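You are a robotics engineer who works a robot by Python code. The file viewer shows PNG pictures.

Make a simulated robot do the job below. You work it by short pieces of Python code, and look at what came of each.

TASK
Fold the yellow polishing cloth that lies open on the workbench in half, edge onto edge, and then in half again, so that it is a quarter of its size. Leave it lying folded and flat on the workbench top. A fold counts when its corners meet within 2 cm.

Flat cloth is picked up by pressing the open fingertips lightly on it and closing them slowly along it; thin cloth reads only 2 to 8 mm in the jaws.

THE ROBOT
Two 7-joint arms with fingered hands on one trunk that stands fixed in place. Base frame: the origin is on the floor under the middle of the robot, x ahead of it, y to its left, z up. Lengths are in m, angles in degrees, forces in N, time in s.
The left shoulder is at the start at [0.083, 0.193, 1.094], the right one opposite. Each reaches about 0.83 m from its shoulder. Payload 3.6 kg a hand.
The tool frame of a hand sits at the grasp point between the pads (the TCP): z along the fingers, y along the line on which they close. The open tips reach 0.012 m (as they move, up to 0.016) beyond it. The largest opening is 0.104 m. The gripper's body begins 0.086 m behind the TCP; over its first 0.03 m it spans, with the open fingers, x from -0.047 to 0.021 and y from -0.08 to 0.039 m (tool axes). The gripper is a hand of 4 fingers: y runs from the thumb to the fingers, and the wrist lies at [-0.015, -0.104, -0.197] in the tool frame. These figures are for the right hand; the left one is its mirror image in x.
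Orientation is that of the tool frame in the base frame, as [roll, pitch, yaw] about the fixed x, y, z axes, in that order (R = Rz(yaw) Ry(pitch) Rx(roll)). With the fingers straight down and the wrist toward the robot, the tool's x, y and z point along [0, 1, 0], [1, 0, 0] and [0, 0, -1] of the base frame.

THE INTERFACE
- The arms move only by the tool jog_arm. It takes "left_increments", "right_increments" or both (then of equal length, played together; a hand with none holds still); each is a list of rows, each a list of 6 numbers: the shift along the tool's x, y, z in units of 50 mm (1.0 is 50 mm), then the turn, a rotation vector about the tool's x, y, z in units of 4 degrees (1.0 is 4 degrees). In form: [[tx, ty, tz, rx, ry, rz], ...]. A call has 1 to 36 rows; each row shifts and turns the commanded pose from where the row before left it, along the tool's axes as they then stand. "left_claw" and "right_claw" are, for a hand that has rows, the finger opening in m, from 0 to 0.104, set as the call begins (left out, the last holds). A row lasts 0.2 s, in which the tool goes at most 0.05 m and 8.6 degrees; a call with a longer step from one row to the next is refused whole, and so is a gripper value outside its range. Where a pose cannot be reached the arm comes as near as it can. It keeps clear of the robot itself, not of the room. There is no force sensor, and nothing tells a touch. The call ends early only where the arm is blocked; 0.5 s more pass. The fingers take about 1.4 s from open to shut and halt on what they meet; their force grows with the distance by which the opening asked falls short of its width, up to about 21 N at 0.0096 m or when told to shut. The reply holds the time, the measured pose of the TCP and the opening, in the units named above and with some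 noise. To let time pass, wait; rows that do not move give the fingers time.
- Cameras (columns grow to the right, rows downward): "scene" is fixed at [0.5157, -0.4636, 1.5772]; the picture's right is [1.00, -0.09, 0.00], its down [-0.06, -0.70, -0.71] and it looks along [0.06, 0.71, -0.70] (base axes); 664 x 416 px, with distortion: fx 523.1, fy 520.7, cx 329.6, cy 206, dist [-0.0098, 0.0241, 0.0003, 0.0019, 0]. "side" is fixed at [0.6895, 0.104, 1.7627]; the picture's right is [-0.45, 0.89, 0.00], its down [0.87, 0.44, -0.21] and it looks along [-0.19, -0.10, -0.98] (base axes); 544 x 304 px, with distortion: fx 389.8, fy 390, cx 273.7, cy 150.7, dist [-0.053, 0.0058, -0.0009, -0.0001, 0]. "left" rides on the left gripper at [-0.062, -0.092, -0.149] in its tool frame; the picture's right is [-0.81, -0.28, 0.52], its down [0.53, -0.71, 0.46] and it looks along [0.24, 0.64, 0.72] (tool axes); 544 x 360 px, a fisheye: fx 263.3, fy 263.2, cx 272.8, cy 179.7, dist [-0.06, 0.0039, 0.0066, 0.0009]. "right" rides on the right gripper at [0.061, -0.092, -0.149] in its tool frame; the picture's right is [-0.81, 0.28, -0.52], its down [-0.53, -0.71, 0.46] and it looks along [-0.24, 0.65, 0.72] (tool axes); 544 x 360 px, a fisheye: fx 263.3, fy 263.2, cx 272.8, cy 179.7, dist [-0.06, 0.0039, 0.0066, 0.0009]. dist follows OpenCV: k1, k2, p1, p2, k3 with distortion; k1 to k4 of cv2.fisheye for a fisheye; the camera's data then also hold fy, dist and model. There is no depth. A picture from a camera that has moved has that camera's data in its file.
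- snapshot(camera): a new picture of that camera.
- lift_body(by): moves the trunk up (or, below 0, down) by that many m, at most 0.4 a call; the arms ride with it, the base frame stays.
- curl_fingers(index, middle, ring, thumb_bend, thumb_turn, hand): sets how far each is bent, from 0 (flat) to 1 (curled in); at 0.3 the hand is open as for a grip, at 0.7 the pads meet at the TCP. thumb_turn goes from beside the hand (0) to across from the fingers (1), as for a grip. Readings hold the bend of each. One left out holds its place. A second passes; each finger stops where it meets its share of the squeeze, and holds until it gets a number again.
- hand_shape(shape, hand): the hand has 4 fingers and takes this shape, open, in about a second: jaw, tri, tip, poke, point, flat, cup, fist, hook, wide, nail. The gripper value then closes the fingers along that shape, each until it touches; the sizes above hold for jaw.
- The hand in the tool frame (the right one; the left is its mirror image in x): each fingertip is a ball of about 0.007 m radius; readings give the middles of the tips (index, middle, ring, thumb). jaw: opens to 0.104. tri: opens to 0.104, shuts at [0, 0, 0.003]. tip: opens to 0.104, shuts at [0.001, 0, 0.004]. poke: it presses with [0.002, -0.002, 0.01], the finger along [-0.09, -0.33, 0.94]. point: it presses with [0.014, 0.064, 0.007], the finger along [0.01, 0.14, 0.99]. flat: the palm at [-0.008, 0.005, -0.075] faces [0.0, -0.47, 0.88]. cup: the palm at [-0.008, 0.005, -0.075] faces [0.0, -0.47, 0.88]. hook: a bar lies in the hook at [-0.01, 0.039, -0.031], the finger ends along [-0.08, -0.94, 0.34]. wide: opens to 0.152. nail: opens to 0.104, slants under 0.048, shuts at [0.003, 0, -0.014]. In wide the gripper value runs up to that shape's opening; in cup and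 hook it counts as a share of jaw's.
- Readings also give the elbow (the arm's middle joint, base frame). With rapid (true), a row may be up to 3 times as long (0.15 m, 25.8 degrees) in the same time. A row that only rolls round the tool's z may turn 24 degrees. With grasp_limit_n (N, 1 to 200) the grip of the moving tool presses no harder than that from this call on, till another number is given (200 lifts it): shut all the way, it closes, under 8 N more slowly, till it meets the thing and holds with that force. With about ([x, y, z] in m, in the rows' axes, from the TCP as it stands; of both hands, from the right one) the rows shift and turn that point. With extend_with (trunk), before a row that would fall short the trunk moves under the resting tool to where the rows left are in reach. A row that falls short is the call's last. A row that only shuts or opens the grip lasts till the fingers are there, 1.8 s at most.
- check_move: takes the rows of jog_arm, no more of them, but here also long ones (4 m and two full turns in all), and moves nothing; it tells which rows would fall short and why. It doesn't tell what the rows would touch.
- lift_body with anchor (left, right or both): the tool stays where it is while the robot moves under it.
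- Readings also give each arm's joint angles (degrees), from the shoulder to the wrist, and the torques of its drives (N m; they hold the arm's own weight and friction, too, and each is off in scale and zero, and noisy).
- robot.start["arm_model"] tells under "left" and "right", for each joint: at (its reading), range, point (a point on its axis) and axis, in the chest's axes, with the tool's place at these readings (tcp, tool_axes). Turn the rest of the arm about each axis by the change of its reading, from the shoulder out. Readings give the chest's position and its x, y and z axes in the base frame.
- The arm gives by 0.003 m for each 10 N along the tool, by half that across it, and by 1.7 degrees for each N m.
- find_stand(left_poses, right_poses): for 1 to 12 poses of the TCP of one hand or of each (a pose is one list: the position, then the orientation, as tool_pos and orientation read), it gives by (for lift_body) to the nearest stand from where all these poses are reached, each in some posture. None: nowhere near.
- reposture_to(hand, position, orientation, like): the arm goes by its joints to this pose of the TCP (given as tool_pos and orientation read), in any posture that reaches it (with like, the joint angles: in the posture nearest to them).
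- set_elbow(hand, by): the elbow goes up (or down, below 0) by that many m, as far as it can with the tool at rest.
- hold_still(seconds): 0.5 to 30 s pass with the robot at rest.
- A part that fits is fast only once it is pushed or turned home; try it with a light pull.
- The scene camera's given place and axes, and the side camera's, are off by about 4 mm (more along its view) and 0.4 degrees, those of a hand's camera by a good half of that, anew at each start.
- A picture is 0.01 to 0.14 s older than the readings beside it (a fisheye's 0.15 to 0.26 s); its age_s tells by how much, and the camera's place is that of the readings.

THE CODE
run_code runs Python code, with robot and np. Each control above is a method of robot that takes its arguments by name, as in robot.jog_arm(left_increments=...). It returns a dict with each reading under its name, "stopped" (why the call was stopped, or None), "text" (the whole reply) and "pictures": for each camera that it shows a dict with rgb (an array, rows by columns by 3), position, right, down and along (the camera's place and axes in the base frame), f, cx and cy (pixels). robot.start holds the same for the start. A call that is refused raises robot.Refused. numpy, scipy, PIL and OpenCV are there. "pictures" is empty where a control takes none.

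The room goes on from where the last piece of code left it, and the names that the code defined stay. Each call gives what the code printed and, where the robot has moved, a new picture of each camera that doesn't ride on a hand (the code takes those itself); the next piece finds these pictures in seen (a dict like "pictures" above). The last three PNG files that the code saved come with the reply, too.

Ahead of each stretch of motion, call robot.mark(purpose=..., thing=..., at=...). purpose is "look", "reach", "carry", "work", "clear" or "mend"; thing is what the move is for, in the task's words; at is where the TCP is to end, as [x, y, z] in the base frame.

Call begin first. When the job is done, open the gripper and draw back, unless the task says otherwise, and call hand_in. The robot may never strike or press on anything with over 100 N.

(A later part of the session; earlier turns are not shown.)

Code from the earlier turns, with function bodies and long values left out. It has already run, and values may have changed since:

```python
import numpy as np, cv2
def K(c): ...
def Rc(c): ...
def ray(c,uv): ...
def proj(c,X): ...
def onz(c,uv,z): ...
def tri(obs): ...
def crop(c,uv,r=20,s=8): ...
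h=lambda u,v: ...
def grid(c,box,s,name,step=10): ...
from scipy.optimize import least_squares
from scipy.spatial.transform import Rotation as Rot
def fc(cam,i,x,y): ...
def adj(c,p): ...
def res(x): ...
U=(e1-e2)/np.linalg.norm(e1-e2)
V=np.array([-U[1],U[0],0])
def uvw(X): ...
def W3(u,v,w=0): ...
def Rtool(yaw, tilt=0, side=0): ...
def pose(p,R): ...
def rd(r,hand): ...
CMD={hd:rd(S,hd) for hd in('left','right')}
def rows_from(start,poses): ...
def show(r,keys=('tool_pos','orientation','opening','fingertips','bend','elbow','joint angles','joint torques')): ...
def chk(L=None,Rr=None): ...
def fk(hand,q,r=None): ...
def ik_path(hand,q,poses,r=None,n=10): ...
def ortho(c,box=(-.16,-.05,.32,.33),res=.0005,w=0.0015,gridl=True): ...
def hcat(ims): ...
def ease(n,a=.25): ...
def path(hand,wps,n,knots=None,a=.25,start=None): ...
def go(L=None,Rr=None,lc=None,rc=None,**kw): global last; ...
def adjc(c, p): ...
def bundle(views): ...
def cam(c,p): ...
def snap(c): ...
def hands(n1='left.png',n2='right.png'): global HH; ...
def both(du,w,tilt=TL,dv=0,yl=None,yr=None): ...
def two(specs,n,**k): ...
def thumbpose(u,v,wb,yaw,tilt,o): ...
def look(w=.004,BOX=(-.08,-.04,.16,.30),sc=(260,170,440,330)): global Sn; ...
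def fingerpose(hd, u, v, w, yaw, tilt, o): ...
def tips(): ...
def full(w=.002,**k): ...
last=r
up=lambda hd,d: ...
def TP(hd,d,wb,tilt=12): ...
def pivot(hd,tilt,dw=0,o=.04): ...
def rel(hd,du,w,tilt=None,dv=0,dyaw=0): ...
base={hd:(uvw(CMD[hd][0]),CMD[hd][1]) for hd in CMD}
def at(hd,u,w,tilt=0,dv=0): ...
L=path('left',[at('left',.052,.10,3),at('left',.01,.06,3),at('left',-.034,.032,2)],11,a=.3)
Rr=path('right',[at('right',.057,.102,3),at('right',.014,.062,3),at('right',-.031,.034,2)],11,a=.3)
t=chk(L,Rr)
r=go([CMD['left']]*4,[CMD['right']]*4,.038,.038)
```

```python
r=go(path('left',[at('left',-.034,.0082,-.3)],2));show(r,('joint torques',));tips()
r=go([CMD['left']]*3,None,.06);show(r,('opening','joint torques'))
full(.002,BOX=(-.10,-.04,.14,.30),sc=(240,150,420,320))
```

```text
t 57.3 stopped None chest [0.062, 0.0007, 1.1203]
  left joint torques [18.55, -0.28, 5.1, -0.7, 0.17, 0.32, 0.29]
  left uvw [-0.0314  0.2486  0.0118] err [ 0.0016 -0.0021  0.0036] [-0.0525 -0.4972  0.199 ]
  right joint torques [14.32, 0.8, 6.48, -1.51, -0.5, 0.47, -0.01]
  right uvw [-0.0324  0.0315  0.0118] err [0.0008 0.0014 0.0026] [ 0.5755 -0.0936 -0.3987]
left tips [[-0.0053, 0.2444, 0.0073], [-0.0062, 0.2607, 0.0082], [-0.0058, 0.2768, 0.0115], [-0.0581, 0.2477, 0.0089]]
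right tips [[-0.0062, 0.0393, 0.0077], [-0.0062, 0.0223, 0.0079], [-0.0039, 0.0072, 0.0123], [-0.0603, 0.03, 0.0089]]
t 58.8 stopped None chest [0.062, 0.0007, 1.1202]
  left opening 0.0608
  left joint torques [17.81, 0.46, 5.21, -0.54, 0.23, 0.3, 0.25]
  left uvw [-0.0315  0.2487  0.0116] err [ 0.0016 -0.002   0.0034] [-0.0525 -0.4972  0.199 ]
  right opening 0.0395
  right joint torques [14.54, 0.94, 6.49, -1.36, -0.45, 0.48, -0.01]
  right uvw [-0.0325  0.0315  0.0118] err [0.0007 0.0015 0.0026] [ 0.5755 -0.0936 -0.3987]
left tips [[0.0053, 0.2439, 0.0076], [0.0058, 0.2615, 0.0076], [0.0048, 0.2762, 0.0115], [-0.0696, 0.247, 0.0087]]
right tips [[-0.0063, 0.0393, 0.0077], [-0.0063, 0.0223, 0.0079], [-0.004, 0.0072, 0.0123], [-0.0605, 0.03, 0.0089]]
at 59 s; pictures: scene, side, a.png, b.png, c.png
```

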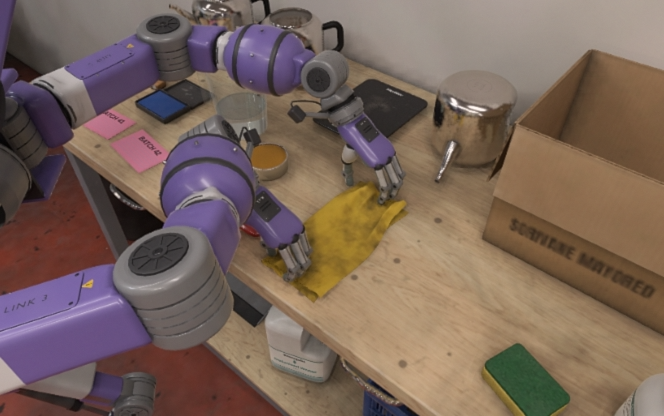

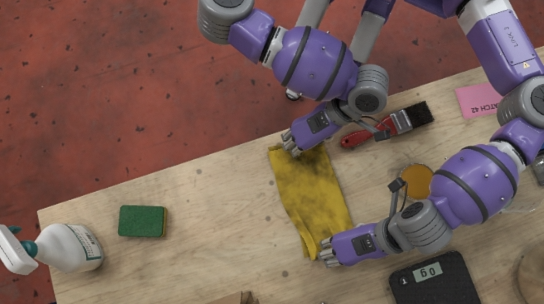

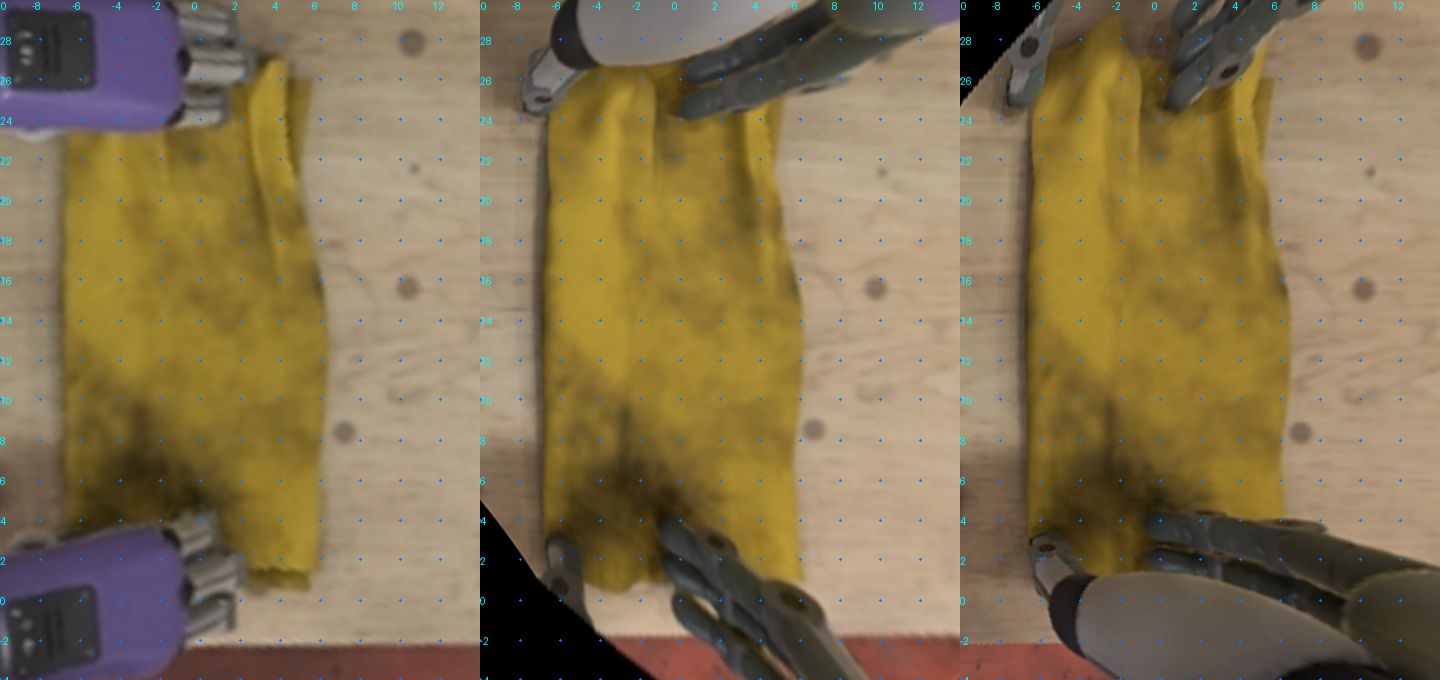

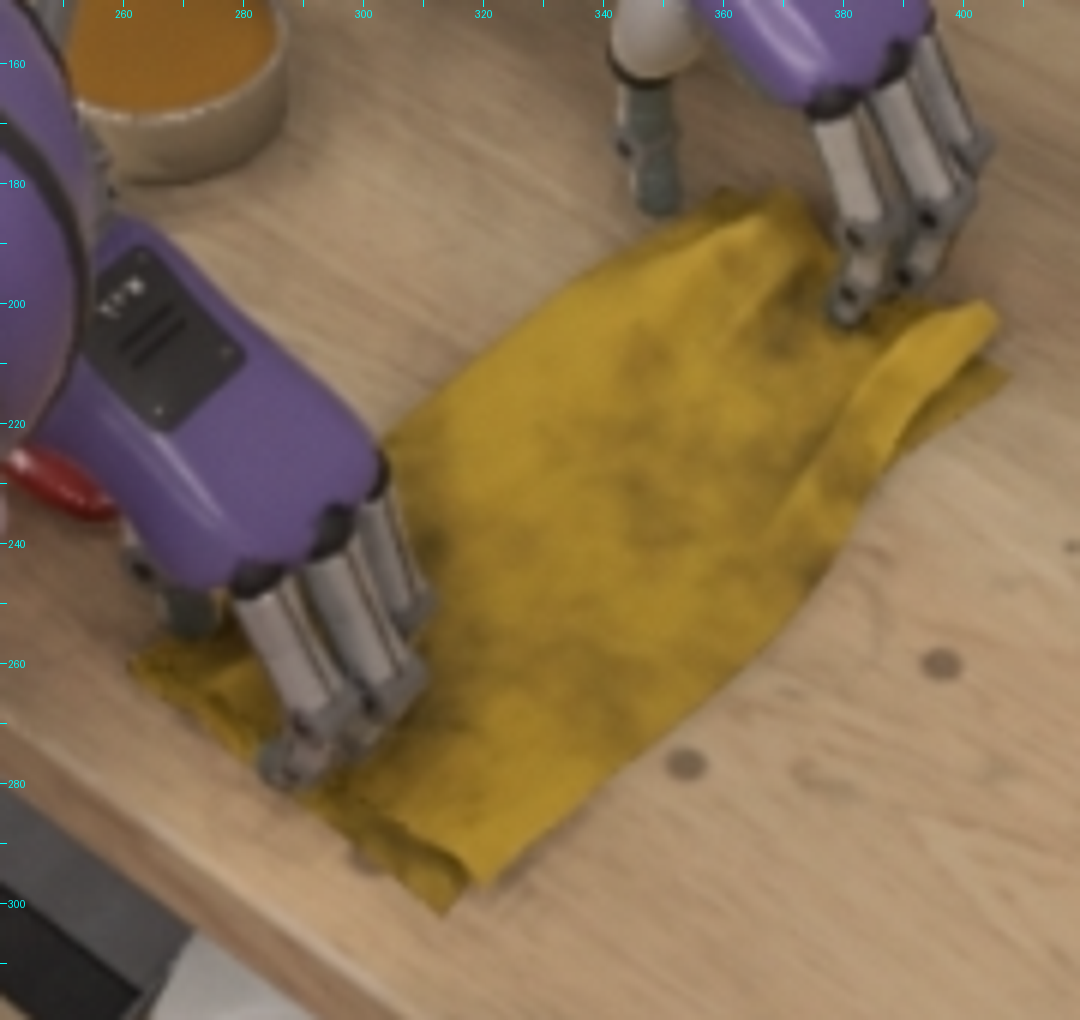

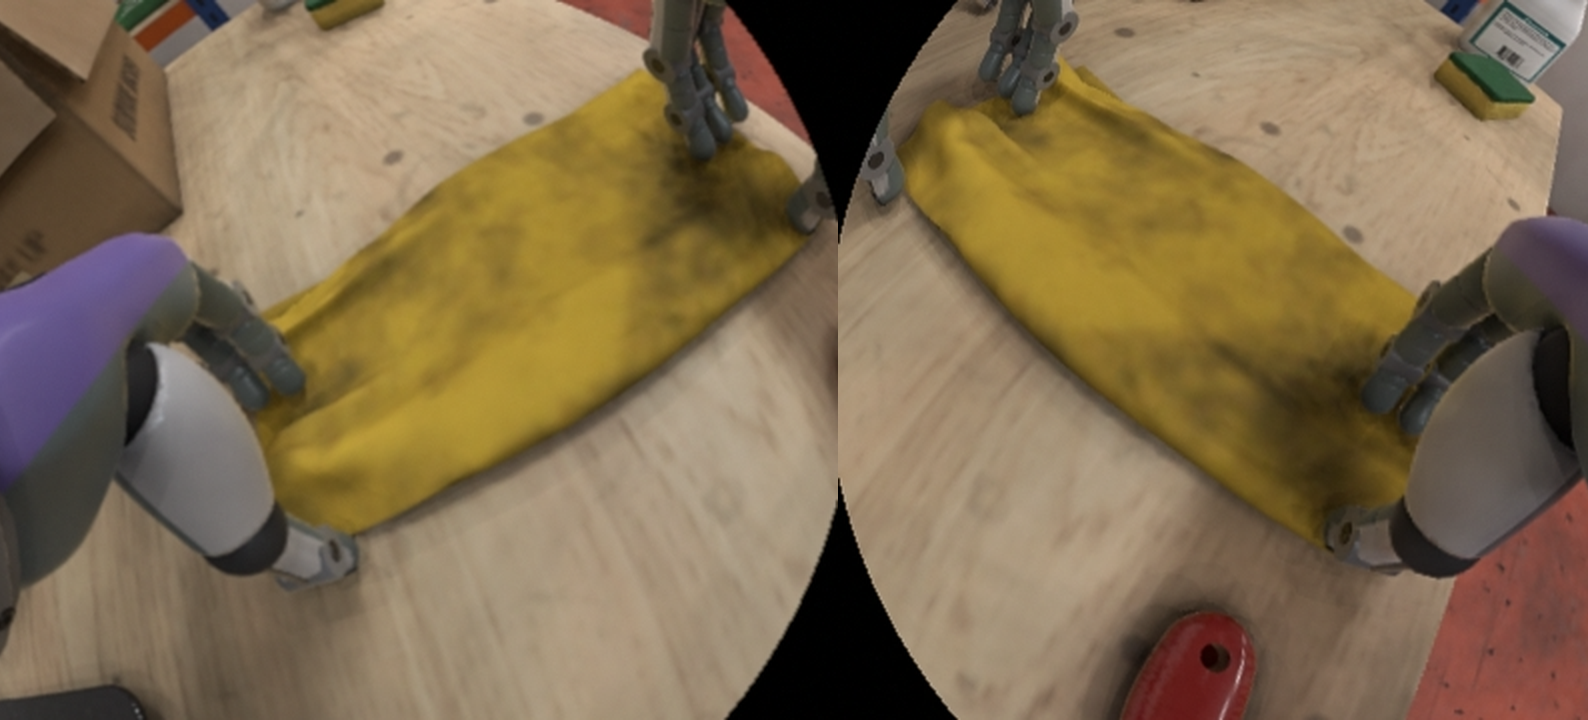

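```python
L=path('left',[at('left',-.033,.032,0),at('left',-.012,.036,0),at('left',.001,.018,.3),at('left',.002,.008,.4)],11,a=.2,knots=[0,3,5,8,11])
Rr=path('right',[at('right',-.03,.04,0),(W3(.0,.04,.085),Rtool(-15,0))],11,a=.3)
t=chk(L,Rr);print(t)
if t.startswith('every row'):
    robot.mark(purpose='work',thing='pat the far end of the yellow polishing cloth flat',at=[float(x) for x in L[-1][0]])
    r=go(L,Rr);show(r,('opening','joint torques'));full(.002,BOX=(-.10,-.04,.14,.30),sc=(240,150,420,320))
```

```text
every row is in reach
left fingertips at the last pose, as now bent (base frame): [[0.682, 0.189, 0.909], [0.695, 0.2, 0.909], [0.705, 0.212, 0.913], [0.632, 0.244, 0.909]]
right fingertips at the last pose, as now bent (base frame): [[0.536, 0.072, 0.985], [0.532, 0.056, 0.985], [0.528, 0.04, 0.989], [0.482, 0.08, 0.986]]
t 61.5 stopped None chest [0.0618, 0.0008, 1.1204]
  left opening 0.0603
  left joint torques [17.79, 0.21, 4.83, -0.38, 0.06, 0.43, 0.27]
  left uvw [0.0029 0.2499 0.0113] err [ 0.0013 -0.      0.0033] [-0.1315 -0.2876 -0.0003]
  right opening 0.0395
  right joint torques [14.27, 1.02, 6.71, -2.05, -0.64, 0.2, 0.02]
  right uvw [0.0004 0.04   0.088 ] err [ 0.0003 -0.0003  0.003 ] [ 0.4122 -0.008  -0.2996]
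left tips [[0.0405, 0.2448, 0.0083], [0.0398, 0.2628, 0.0078], [0.0392, 0.2773, 0.0115], [-0.0352, 0.2483, 0.008]]
right tips [[0.0208, 0.058, 0.0836], [0.0293, 0.0432, 0.0841], [0.0365, 0.03, 0.0883], [-0.0242, 0.0267, 0.0854]]
at 62 s; pictures: scene, side, a.png, b.png, c.png
```

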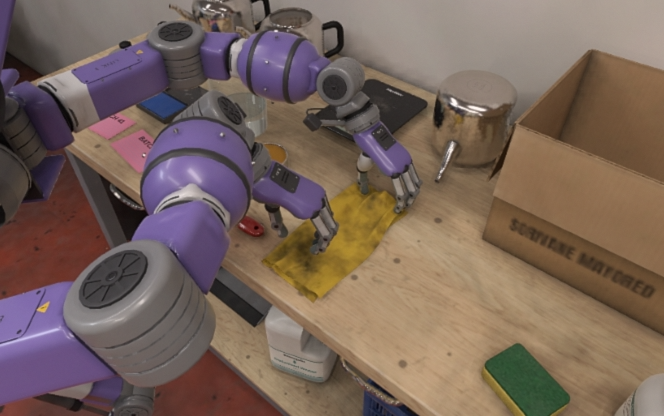

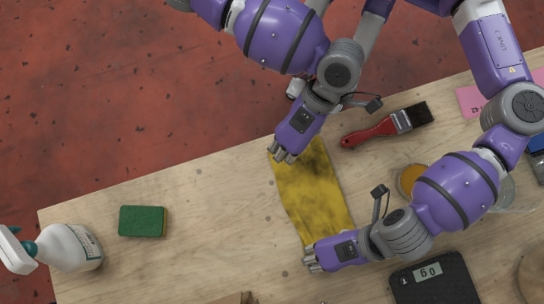

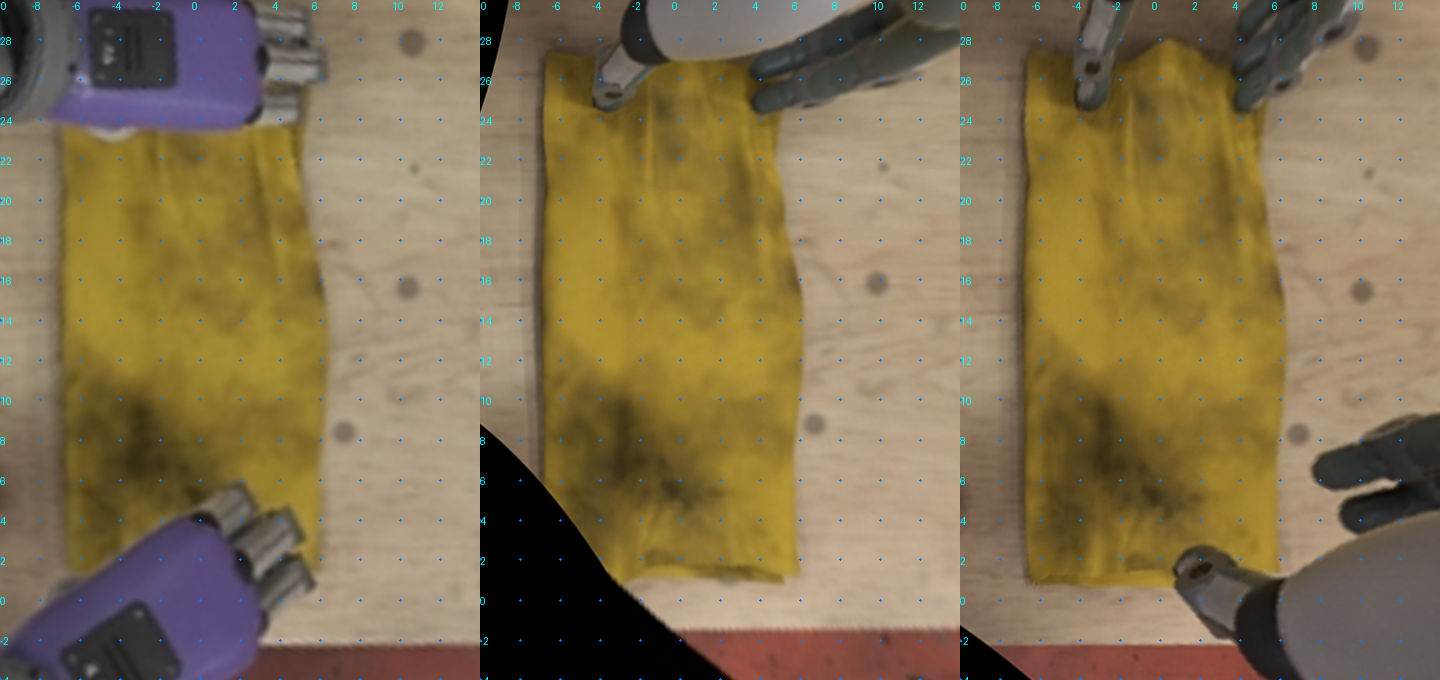

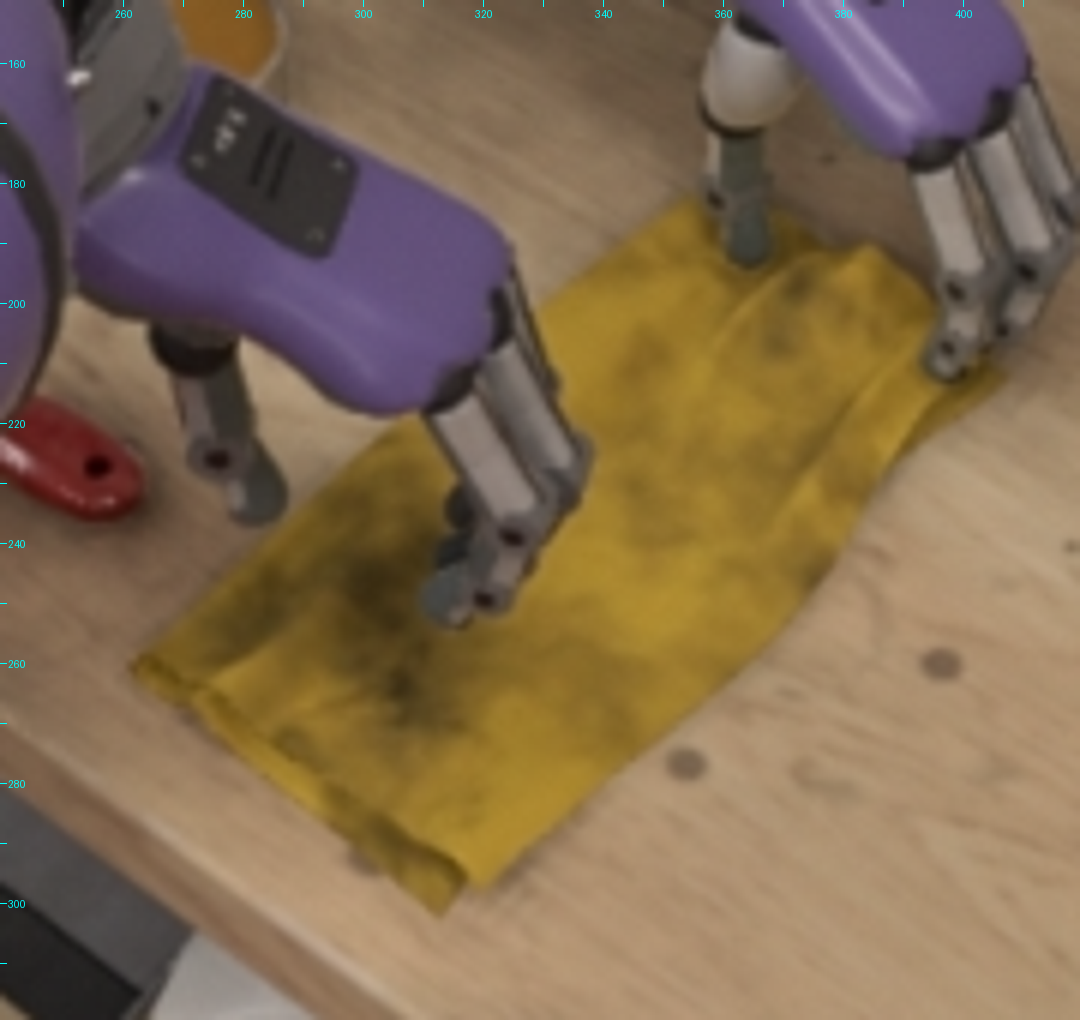

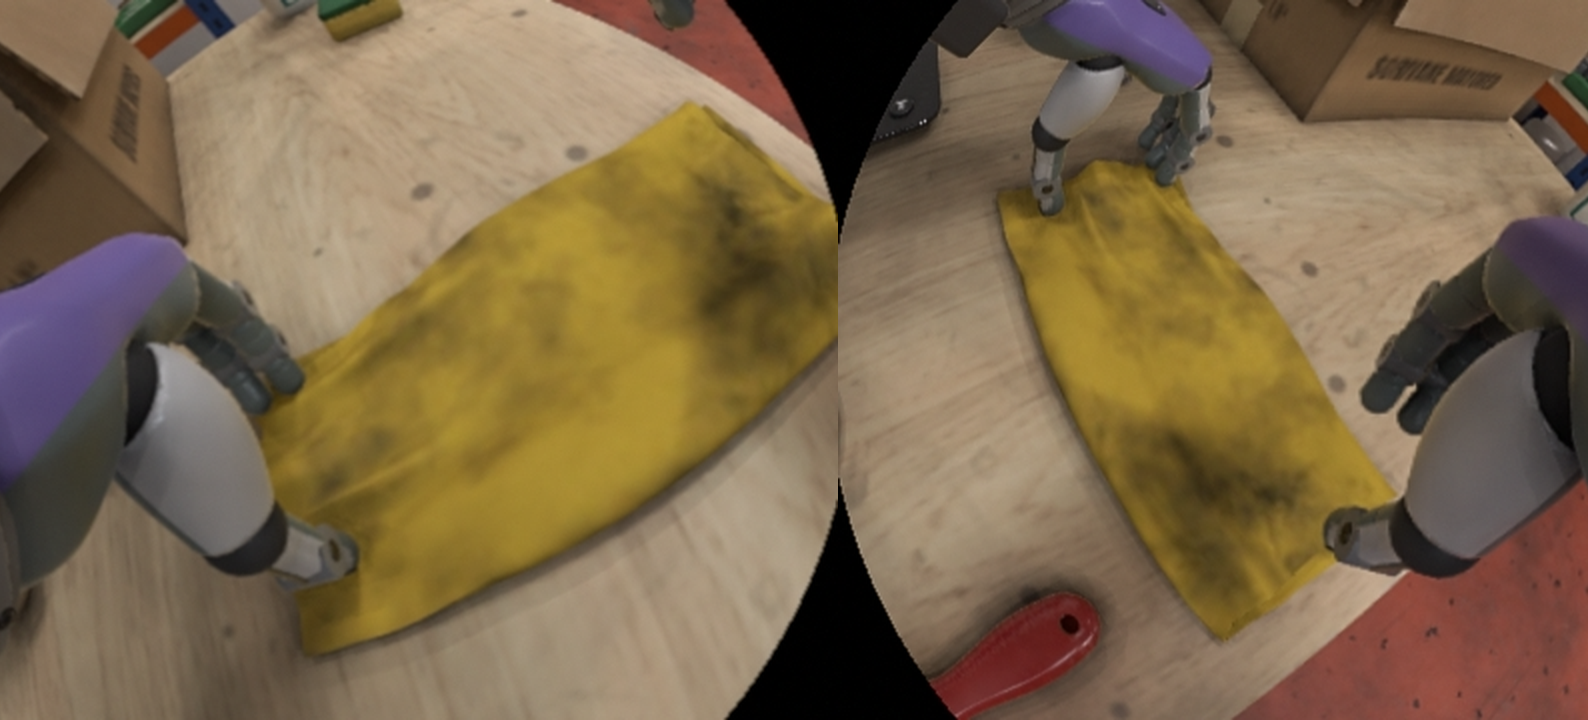

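```python
mL=(-.049,.139);mR=(.034,.138)
RL2=Rtool(30,2,-7);RR2=Rtool(60,2,7)
def rotU(deg): return Rot.from_rotvec(U*np.radians(deg)).as_matrix()
print('z after +30 about U',(rotU(30)@RL2)[:,2]@np.c_[U,V,[0,0,1]])
L=path('left',[(W3(.002,.248,.045),Rtool(-41,0)),(W3(-.035,.20,.065),Rtool(-10,1,-3)),(W3(*mL,.04),RL2)],18,a=.25,knots=[0,4,11,18])
Rr=path('right',[(W3(.03,.09,.08),Rtool(30,1,4)),(W3(*mR,.04),RR2)],18,a=.25,knots=[0,8,18])
def gaps(L,Rr):
    out=[]
    for (p,R),(q,S_) in zip(L,Rr):
        cl=p+R@[-.062,-.092,-.149];cr=q+S_@[.061,-.092,-.149];wl=p+R@[.015,-.104,-.197];wr=q+S_@[-.015,-.104,-.197]
        out.append([np.linalg.norm(cl-cr),np.linalg.norm(cl-wr),np.linalg.norm(cr-wl),np.linalg.norm(wl-wr)])
    return np.array(out)
print(gaps(L,Rr).min(0),gaps(L,Rr)[-1])
def pair(dv,w,rot,du=0): return (W3(mL[0]+du,mL[1]+dv,w),rotU(rot)@RL2),(W3(mR[0]+du,mR[1]+dv,w),rotU(rot)@RR2)
rest=[pair(0,.01,0),pair(.02,.16,5),pair(.01,.125,10),pair(-.05,.06,20),pair(-.10,.02,30)]
print(chk(L+[p[0] for p in rest],Rr+[p[1] for p in rest]))
for hd,pp,k in(('left',L,0),('right',Rr,1)):
    for o in ik_path(hd,last[hd+'_joint angles'],[pp[5],pp[11],pp[-1]]+[p[k] for p in rest],last,n=4): print(hd,np.round(o[0]),o[1],o[2],round(o[3],4))
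```

```text
z after +30 about U [ 0.1267  0.4981 -0.8578]
[0.0497 0.1372 0.1382 0.2146] [0.0497 0.1372 0.1382 0.2146]
right hand would fall short: row 15, 16, 17, 18, 19, 20, 21, 22 (row 15: joint 7 at its end (1 is at the shoulder); short by 0.01 m and 3.0 degrees; another posture of the arm reaches the last pose; with extend_with the robot looks for a place from which the rows are in reach)
left fingertips at the last pose, as now bent (base frame): [[0.508, 0.116, 0.939], [0.5, 0.131, 0.939], [0.49, 0.144, 0.943], [0.448, 0.091, 0.901]]
right fingertips at the last pose, as now bent (base frame): [[0.538, 0.072, 0.934], [0.554, 0.065, 0.935], [0.567, 0.055, 0.939], [0.522, 0.028, 0.907]]
left [130.  46. -97.  73. 105. -55. -15.] [0.3131 0.3991 1.141 ] [0.5833 0.2954 1.1491] 0.0
left [ 139.   56. -102.  108.   69.  -63.   60.] [0.27   0.4364 1.1607] [0.4736 0.2307 1.1583] 0.0
left [ 137.   49. -103.  120.   58.  -85.  105.] [0.2981 0.4112 1.1612] [0.429  0.1546 1.1324] 0.0
left [ 134.   49. -105.  120.   54.  -83.  108.] [0.3015 0.4105 1.148 ] [0.429  0.1546 1.1023] 0.0
left [149.  48. -97. 113.  67. -92.  94.] [0.2866 0.4055 1.2098] [0.4317 0.1573 1.2431] 0.0
left [ 146.   47. -101.  120.   59.  -93.  101.] [0.294  0.403  1.1989] [0.4138 0.1394 1.1975] 0.0
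left [ 139.   37. -108.  132.   45. -106.  121.] [0.3365 0.3578 1.1785] [0.3517 0.0777 1.1075] 0.0
left [ 141.   16. -124.  135.   47. -115.  145.] [0.3731 0.2574 1.1963] [0.3    0.0263 1.038 ] 0.0
right [ 136.   17.  -94.   98. -111.   71. -109.] [ 0.3775 -0.2535  1.1816] [0.4543 0.0256 1.1803] 0.0
right [ 126.   16.  -87.   80.  -94.   56. -160.] [ 0.3861 -0.2478  1.1343] [ 0.5371 -0.0021  1.1599] 0.0
right [ 123.   13.  -88.   74.  -90.   53. -172.] [ 0.3895 -0.2319  1.1169] [0.5533 0.0064 1.1313] 0.0093
right [ 122.   13.  -92.   74.  -90.   48. -172.] [ 0.3896 -0.2319  1.1093] [0.5532 0.0068 1.1017] 0.0091
right [ 129.   10.  -76.   69.  -90.   60. -172.] [ 0.3876 -0.2175  1.1563] [0.5497 0.0081 1.2379] 0.0123
right [ 127.   15.  -82.   77.  -90.   51. -172.] [ 0.3857 -0.2461  1.1426] [ 0.5428 -0.0086  1.195 ] 0.0076
right [ 125.   31.  -94.   98.  -95.   29. -170.] [ 0.3611 -0.3272  1.1222] [ 0.5027 -0.0751  1.1076] 0.0
right [ 111.   43.  -89.  112. -122.   20. -158.] [ 0.3212 -0.3843  1.0609] [ 0.4511 -0.1265  1.0383] 0.0
at 62 s; pictures: scene, side
```

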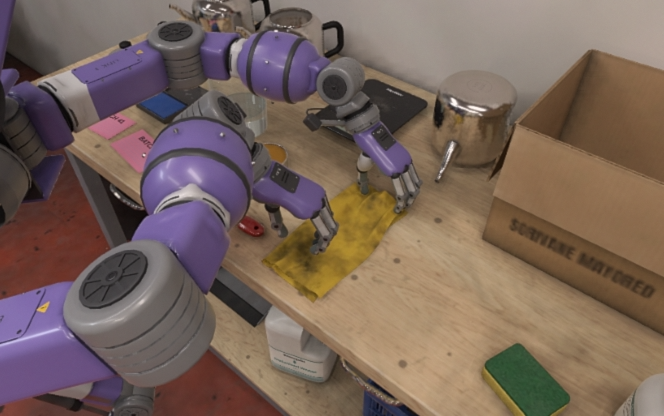

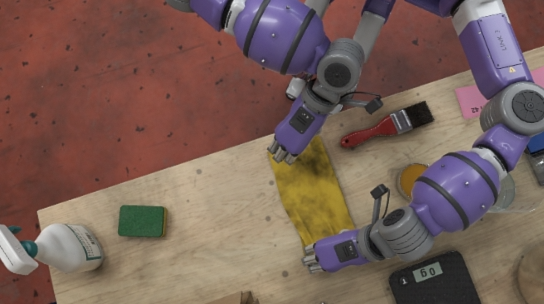

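```python
def ik_el(hand,q,p,R,ez,r=None):
    r=r or last
    def f(x):
        a,b,pt=fk(hand,x,r);return np.r_[(a-p)*1000,Rot.from_matrix(b@R.T).as_rotvec()*200,(pt[3][2]-ez)*100]
    s=least_squares(f,np.array(q,float));return s.x,fk(hand,s.x,r)[2][3]
for yaw,side in((60,7),(55,8),(50,9),(45,9)):
    for w,rot in((.01,0),(.15,8)):
        for ez in(1.0,1.08,1.15,1.22,1.28):
            q,e=ik_el('right',[123,13,-88,74,-90,53,-172],W3(*mR,w),rotU(rot)@Rtool(yaw,2,side),ez+(w-.01)/2)
            print(yaw,w,np.round(q),e)
print(last['right_joint angles'],last['right_elbow'])
```

```text
60 0.01 [  98.   -0.  -44.   65. -120.   79. -192.] [ 0.3715 -0.1707  1.    ]
60 0.01 [ 116.   10.  -80.   65.  -89.   57. -186.] [ 0.3899 -0.2151  1.08  ]
60 0.01 [ 131.    8. -108.   65.  -60.   41. -191.] [ 0.389  -0.2103  1.15  ]
60 0.01 [ 147.   -3. -142.   65.   -3.   30. -222.] [ 0.3703 -0.1592  1.22  ]
60 0.01 [ 154.  -18. -169.   65.   50.   37. -253.] [ 0.3433 -0.0895  1.243 ]
60 0.15 [ 111.    3.  -44.   69. -111.   80. -185.] [ 0.3896 -0.1876  1.07  ]
60 0.15 [ 128.   13.  -77.   69.  -82.   59. -183.] [ 0.3868 -0.2333  1.15  ]
60 0.15 [ 144.   13. -105.   69.  -54.   43. -191.] [ 0.3694 -0.232   1.22  ]
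60 0.15 [ 161.    2. -138.   69.    0.   34. -221.] [ 0.335  -0.1844  1.29  ]
60 0.15 [ 170.  -14. -165.   69.   51.   42. -250.] [ 0.302  -0.1106  1.3142]
55 0.01 [  98.    2.  -47.   68. -121.   77. -184.] [ 0.372  -0.1796  1.    ]
55 0.01 [ 116.   11.  -81.   68.  -92.   56. -178.] [ 0.3894 -0.2205  1.08  ]
55 0.01 [ 131.    9. -107.   68.  -66.   40. -182.] [ 0.3886 -0.2156  1.15  ]
55 0.01 [ 147.   -1. -139.   68.  -13.   27. -210.] [ 0.3712 -0.1683  1.22  ]
55 0.01 [ 156.  -18. -168.   68.   52.   34. -250.] [ 0.3402 -0.089   1.2488]
55 0.15 [ 111.    4.  -46.   72. -112.   79. -178.] [ 0.3896 -0.1951  1.07  ]
55 0.15 [ 128.   14.  -78.   72.  -86.   58. -175.] [ 0.3861 -0.2382  1.15  ]
55 0.15 [ 144.   13. -104.   72.  -59.   42. -181.] [ 0.3686 -0.2371  1.22  ]
55 0.15 [ 161.    4. -135.   72.   -8.   30. -210.] [ 0.3351 -0.1927  1.29  ]
55 0.15 [ 171.  -14. -165.   72.   52.   39. -247.] [ 0.2975 -0.1108  1.3191]
50 0.01 [  98.    3.  -49.   70. -122.   75. -177.] [ 0.3722 -0.1872  1.    ]
50 0.01 [ 116.   11.  -81.   70.  -96.   55. -169.] [ 0.3889 -0.2252  1.08  ]
50 0.01 [ 131.   10. -107.   70.  -73.   39. -172.] [ 0.3882 -0.2203  1.15  ]
50 0.01 [ 147.    1. -136.   70.  -24.   24. -196.] [ 0.3717 -0.1758  1.22  ]
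50 0.01 [ 157.  -18. -168.   70.   53.   30. -247.] [ 0.337  -0.0883  1.2541]
50 0.15 [ 111.    6.  -48.   74. -114.   77. -171.] [ 0.3895 -0.2016  1.07  ]
50 0.15 [ 128.   15.  -78.   74.  -89.   57. -167.] [ 0.3854 -0.2425  1.15  ]
50 0.15 [ 144.   14. -104.   74.  -65.   41. -172.] [ 0.3679 -0.2414  1.22  ]
50 0.15 [ 161.    5. -133.   74.  -17.   27. -199.] [ 0.335  -0.1997  1.29  ]
50 0.15 [ 172.  -14. -164.   74.   52.   35. -243.] [ 0.2929 -0.1108  1.3237]
45 0.01 [  98.    4.  -51.   73. -124.   74. -169.] [ 0.3723 -0.193   1.    ]
45 0.01 [ 116.   12.  -82.   73. -101.   55. -160.] [ 0.3886 -0.2285  1.08  ]
45 0.01 [ 131.   11. -106.   73.  -81.   39. -160.] [ 0.3879 -0.2238  1.15  ]
45 0.01 [ 146.    2. -133.   73.  -41.   22. -178.] [ 0.372  -0.1825  1.22  ]
45 0.01 [ 158.  -19. -167.   73.   54.   26. -244.] [ 0.3324 -0.0861  1.2605]
45 0.15 [ 111.    7.  -49.   77. -117.   77. -164.] [ 0.3893 -0.2061  1.07  ]
45 0.15 [ 128.   15.  -78.   77.  -94.   57. -158.] [ 0.3849 -0.2454  1.15  ]
45 0.15 [ 144.   15. -103.   77.  -73.   41. -161.] [ 0.3673 -0.2448  1.22  ]
45 0.15 [ 161.    7. -131.   77.  -31.   25. -183.] [ 0.3347 -0.2062  1.29  ]
45 0.15 [ 174.  -14. -163.   77.   52.   31. -239.] [ 0.2868 -0.1097  1.3293]
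[140.4, 7.1, -95.4, 99.1, -108.0, 94.4, -73.9] [0.379, -0.2013, 1.2068]
at 62 s; pictures: none, as the robot has not moved
```

```python
mL=(-.055,.139);mR=(.036,.138)
for yl,yr,ln in((42,44,14),(42,45,15)):
    RL2=Rtool(yl,0,-ln);RR2=Rtool(yr,0,ln)
    L=path('left',[(W3(.002,.248,.045),Rtool(-41,0)),(W3(-.04,.20,.065),Rtool(-5,0,-8)),(W3(*mL,.04),RL2)],18,a=.25,knots=[0,4,11,18])
    Rr=path('right',[(W3(.03,.09,.08),Rtool(22,0,9)),(W3(*mR,.04),RR2)],18,a=.25,knots=[0,8,18])
    print(gaps(L,Rr).min(0),gaps(L,Rr)[-1])
    for rot in(20,30):
        rest=[pair(0,.01,0),pair(.02,.16,5),pair(.02,.125,10),pair(-.04,.06,rot*.7),pair(-.09,.02,rot)]
        print(yl,yr,ln,rot,chk(L+[p[0] for p in rest],Rr+[p[1] for p in rest]).split('\nleft fingertips')[0])
for hd,pp,k in(('left',L,0),('right',Rr,1)):
    for o in ik_path(hd,last[hd+'_joint angles'],[pp[5],pp[11],pp[-1]]+[p[k] for p in rest],last,n=4): print(hd,np.round(o[0]),o[1],o[2],round(o[3],4))
```

```text
[0.047  0.1357 0.137  0.219 ] [0.047  0.1357 0.137  0.219 ]
42 44 14 20 every row is in reach
42 44 14 30 every row is in reach
[0.0542 0.143  0.1441 0.2274] [0.0542 0.143  0.1441 0.2274]
42 45 15 20 every row is in reach
42 45 15 30 every row is in reach
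left [130.  46. -97.  73. 105. -55. -15.] [0.313  0.3993 1.1409] [0.5833 0.296  1.149 ] 0.0
left [ 138.   58. -102.  109.   70.  -63.   67.] [0.2615 0.4435 1.157 ] [0.4694 0.2421 1.1569] 0.0
left [ 136.   51. -103.  122.   57.  -87.  120.] [0.2917 0.4186 1.1558] [0.4189 0.16   1.1288] 0.0
left [ 133.   51. -105.  122.   53.  -85.  122.] [0.295  0.4179 1.1426] [0.4189 0.16   1.0988] 0.0
left [148.  50. -96. 116.  66. -94. 109.] [0.2811 0.4134 1.204 ] [0.4218 0.1629 1.2393] 0.0
left [ 145.   50. -100.  121.   58.  -94.  114.] [0.2865 0.4136 1.1908] [0.4112 0.1523 1.1934] 0.0
left [ 137.   39. -108.  134.   42. -108.  134.] [0.3308 0.3701 1.1687] [0.3479 0.0894 1.1002] 0.0
left [ 142.   18. -126.  136.   46. -115.  160.] [0.3705 0.2685 1.1962] [0.2986 0.0403 1.0333] 0.0
right [ 135.   17.  -93.   98. -111.   72. -103.] [ 0.3778 -0.2555  1.1786] [0.4544 0.0236 1.1799] 0.0
right [ 126.   17.  -87.   81.  -96.   56. -145.] [ 0.3852 -0.2534  1.1325] [ 0.535  -0.0069  1.157 ] 0.0
right [ 121.   11.  -83.   67.  -87.   56. -166.] [ 0.3904 -0.2247  1.1048] [ 0.5764 -0.0041  1.1288] 0.0
right [ 118.   11.  -85.   67.  -89.   53. -166.] [ 0.3897 -0.2252  1.0893] [ 0.5764 -0.0041  1.0988] 0.0
right [ 130.    7.  -77.   59.  -82.   62. -169.] [ 0.3878 -0.2036  1.1604] [ 0.5793 -0.0012  1.239 ] 0.0
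right [ 125.   12.  -79.   69.  -87.   53. -166.] [ 0.3889 -0.2305  1.1328] [ 0.5687 -0.0118  1.1929] 0.0
right [ 114.   30.  -81.   97. -106.   36. -152.] [ 0.3607 -0.3241  1.0748] [ 0.5055 -0.0746  1.0991] 0.0
right [ 101.   41.  -78.  110. -125.   26. -146.] [ 0.3167 -0.3771  1.0244] [ 0.4563 -0.1236  1.0317] 0.0
at 62 s; pictures: scene, side
```

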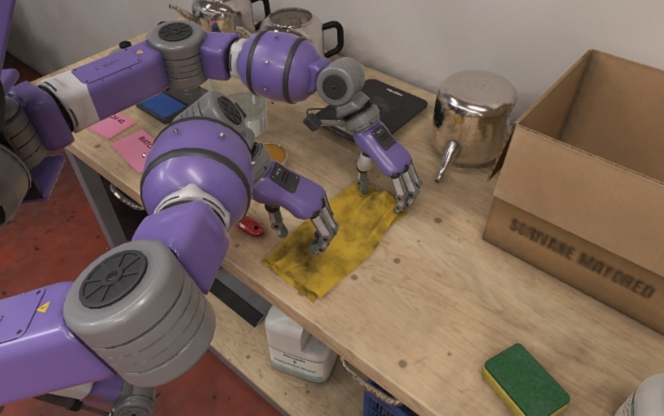

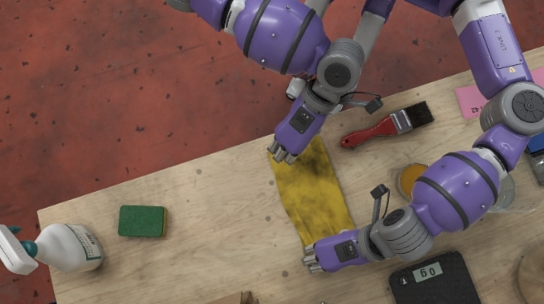

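```python
robot.mark(purpose='reach',thing='the middle of the halved yellow polishing cloth, for the second fold',at=[float(x) for x in W3(*mR,.012)])
r=robot.hand_shape(shape='tip',hand='right');last=r;show(r,('opening','fingertips','bend'))
hands('c.png','d.png')
```

```text
t 62.5 stopped None chest [0.0617, 0.0007, 1.1204]
  left opening 0.0603
  left fingertips [[-0.0065, 0.0373, 0.0034], [0.0115, 0.0373, 0.004], [0.026, 0.0373, 0.0003], [-0.0002, -0.0382, 0.0028]]
  left bend [0.47, 0.47, 0.47, 0.47, 1.0]
  left uvw [0.003  0.25   0.0114] err [ 0.0014 -0.      0.0034] [-0.1312 -0.2877  0.0997]
  right opening 0.1022
  right fingertips [[0.0005, 0.0566, 0.0033], [-0.0095, -0.0044, -0.045], [-0.0254, -0.0072, -0.0525], [0.0003, -0.0594, 0.0018]]
  right bend [0.31, 0.92, 0.93, 0.3, 0.98]
  right uvw [0.0003 0.0398 0.0883] err [ 0.0001 -0.0004  0.0033] [ 0.4122 -0.0084 -0.3996]
at 62 s; pictures: scene, side, c.png, d.png
```

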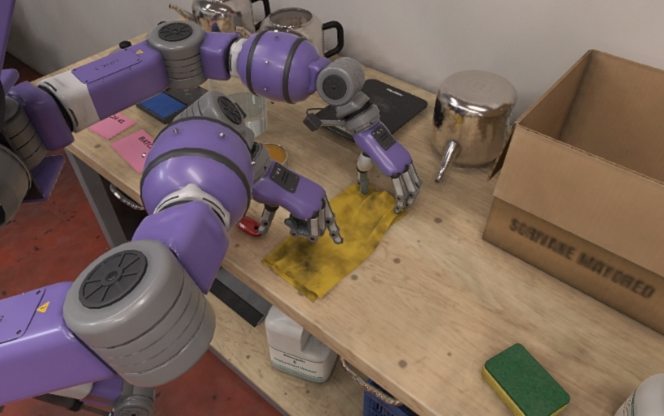

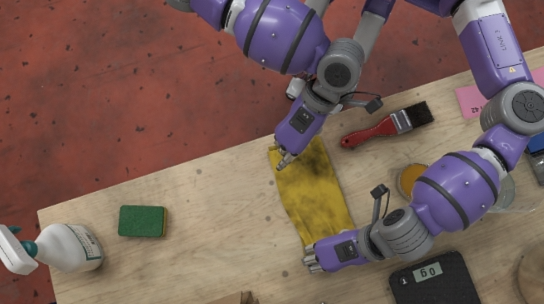

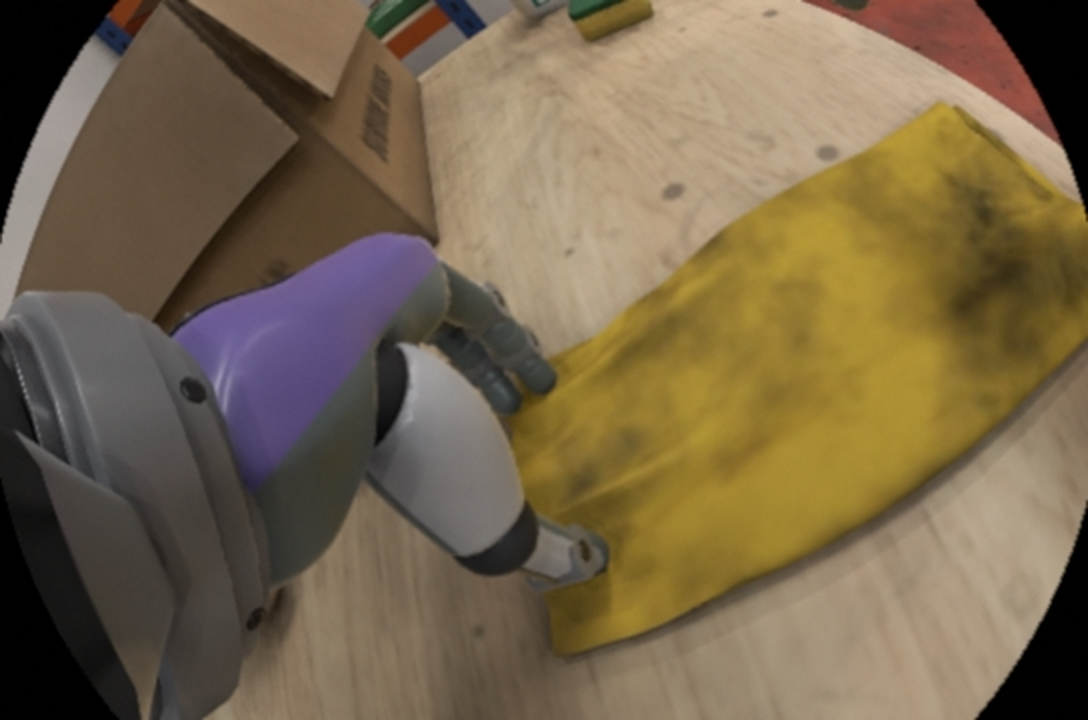

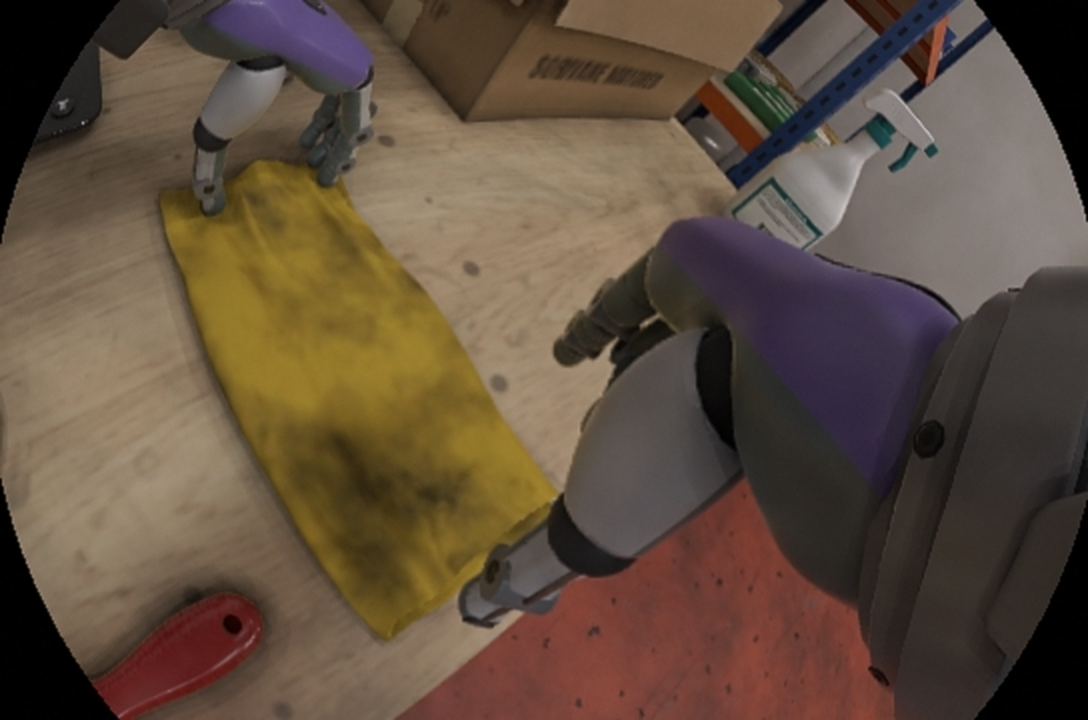

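```python
RL2=Rtool(43,.8,-14.5);RR2=Rtool(44.5,.8,14.5)
L=path('left',[(W3(.002,.248,.045),Rtool(-41,0)),(W3(-.04,.20,.07),Rtool(-5,0,-8)),(W3(*mL,.055),RL2)],18,a=.25,knots=[0,4,11,18])
Rr=path('right',[(W3(.03,.09,.08),Rtool(22,0,9)),(W3(*mR,.055),RR2)],18,a=.25,knots=[0,8,18])
mx=max(np.linalg.norm(np.array(rows_from(CMD[hd],p))[:,3:],axis=1).max()*4 for hd,p in(('left',L),('right',Rr)));print(mx,gaps(L,Rr).min(0))
t=chk(L,Rr);print(t)
if t.startswith('every row') and mx<8.5:
    r=go(L,Rr,None,.038)
    r=robot.hand_shape(shape='tip',hand='left');last=r;show(r,('opening','fingertips','elbow','joint angles'))
    full(.002,BOX=(-.10,-.04,.14,.30),sc=(240,150,420,320))
```

```text
9.145224641744527 [0.0484 0.1372 0.1383 0.2207]
every row is in reach
left fingertips at the last pose, as now bent (base frame): [[0.573, 0.201, 0.957], [0.562, 0.213, 0.953], [0.551, 0.225, 0.953], [0.514, 0.154, 0.955]]
right fingertips at the last pose, as now bent (base frame): [[0.645, 0.157, 0.958], [0.615, 0.098, 1.002], [0.625, 0.083, 1.003], [0.562, 0.076, 0.957]]
at 62 s; pictures: scene, side
```

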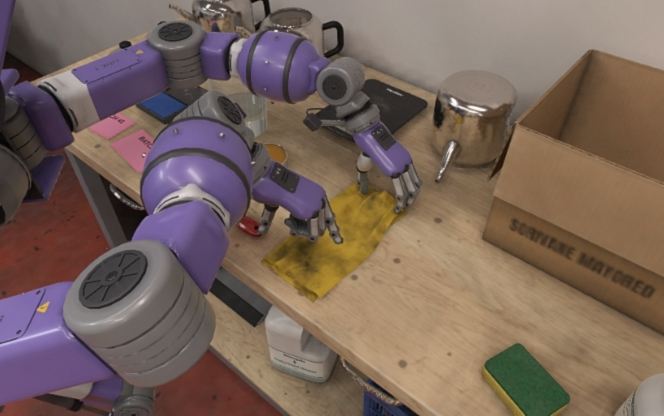

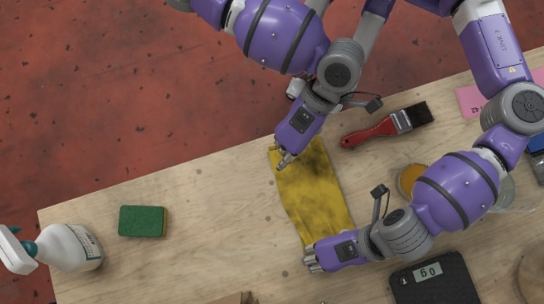

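```python
L=path('left',[(W3(.002,.248,.045),Rtool(-41,0)),(W3(-.04,.20,.07),Rtool(-5,0,-8)),(W3(*mL,.055),RL2)],21,a=.25,knots=[0,4,11,18])
Rr=path('right',[(W3(.03,.09,.08),Rtool(22,0,9)),(W3(*mR,.055),RR2)],21,a=.25,knots=[0,8,18])
mx=max(np.linalg.norm(np.array(rows_from(CMD[hd],p))[:,3:],axis=1).max()*4 for hd,p in(('left',L),('right',Rr)));print(mx,gaps(L,Rr).min(0))
t=chk(L,Rr);print(t)
if t.startswith('every row') and mx<8.5:
    r=go(L,Rr,None,.038)
    if not r['stopped']:
        r=robot.hand_shape(shape='tip',hand='left');last=r
    show(r,('opening','fingertips','elbow','joint angles'))
    full(.002,BOX=(-.10,-.04,.14,.30),sc=(240,150,420,320))
```

```text
7.901389239775474 [0.0484 0.1372 0.1383 0.2207]
every row is in reach
left fingertips at the last pose, as now bent (base frame): [[0.573, 0.201, 0.957], [0.562, 0.213, 0.953], [0.551, 0.225, 0.952], [0.514, 0.154, 0.955]]
right fingertips at the last pose, as now bent (base frame): [[0.645, 0.157, 0.958], [0.615, 0.099, 1.002], [0.626, 0.084, 1.003], [0.562, 0.076, 0.957]]
t 68.0 stopped None chest [0.062, 0.0009, 1.1203]
  left opening 0.0988
  left fingertips [[-0.0007, 0.0585, 0.0015], [0.0084, -0.0048, -0.0431], [0.0253, -0.0078, -0.0519], [-0.0002, -0.0594, 0.0015]]
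  left elbow [0.2914, 0.4119, 1.1817]
  left joint angles [142.8, 49.5, -107.6, 122.1, 60.2, -86.7, 121.9]
  left uvw [-0.0542  0.139   0.0565] err [ 0.0006 -0.0005  0.0015] [ 0.0585 -0.2099 -0.1498]
  right opening 0.0389
  right fingertips [[0.0, 0.025, 0.004], [-0.0097, -0.0032, -0.0471], [-0.0243, -0.007, -0.0553], [0.0, -0.0276, 0.0037]]
  right elbow [0.3902, -0.2297, 1.1173]
  right joint angles [122.9, 12.2, -84.5, 69.2, -87.0, 55.3, -163.3]
  right uvw [0.037  0.1387 0.0577] err [ 0.0012 -0.0002  0.0027] [ 0.4174  0.0025 -0.2759]
left tips [[-0.0513, 0.1975, 0.0562], [-0.0734, 0.1342, 0.096], [-0.092, 0.1317, 0.1002], [-0.0555, 0.0797, 0.0541]]
right tips [[0.0363, 0.1638, 0.0543], [0.0583, 0.1344, 0.1007], [0.0745, 0.1303, 0.1048], [0.0356, 0.1112, 0.0536]]
at 68 s; pictures: scene, side, a.png, b.png, c.png
```

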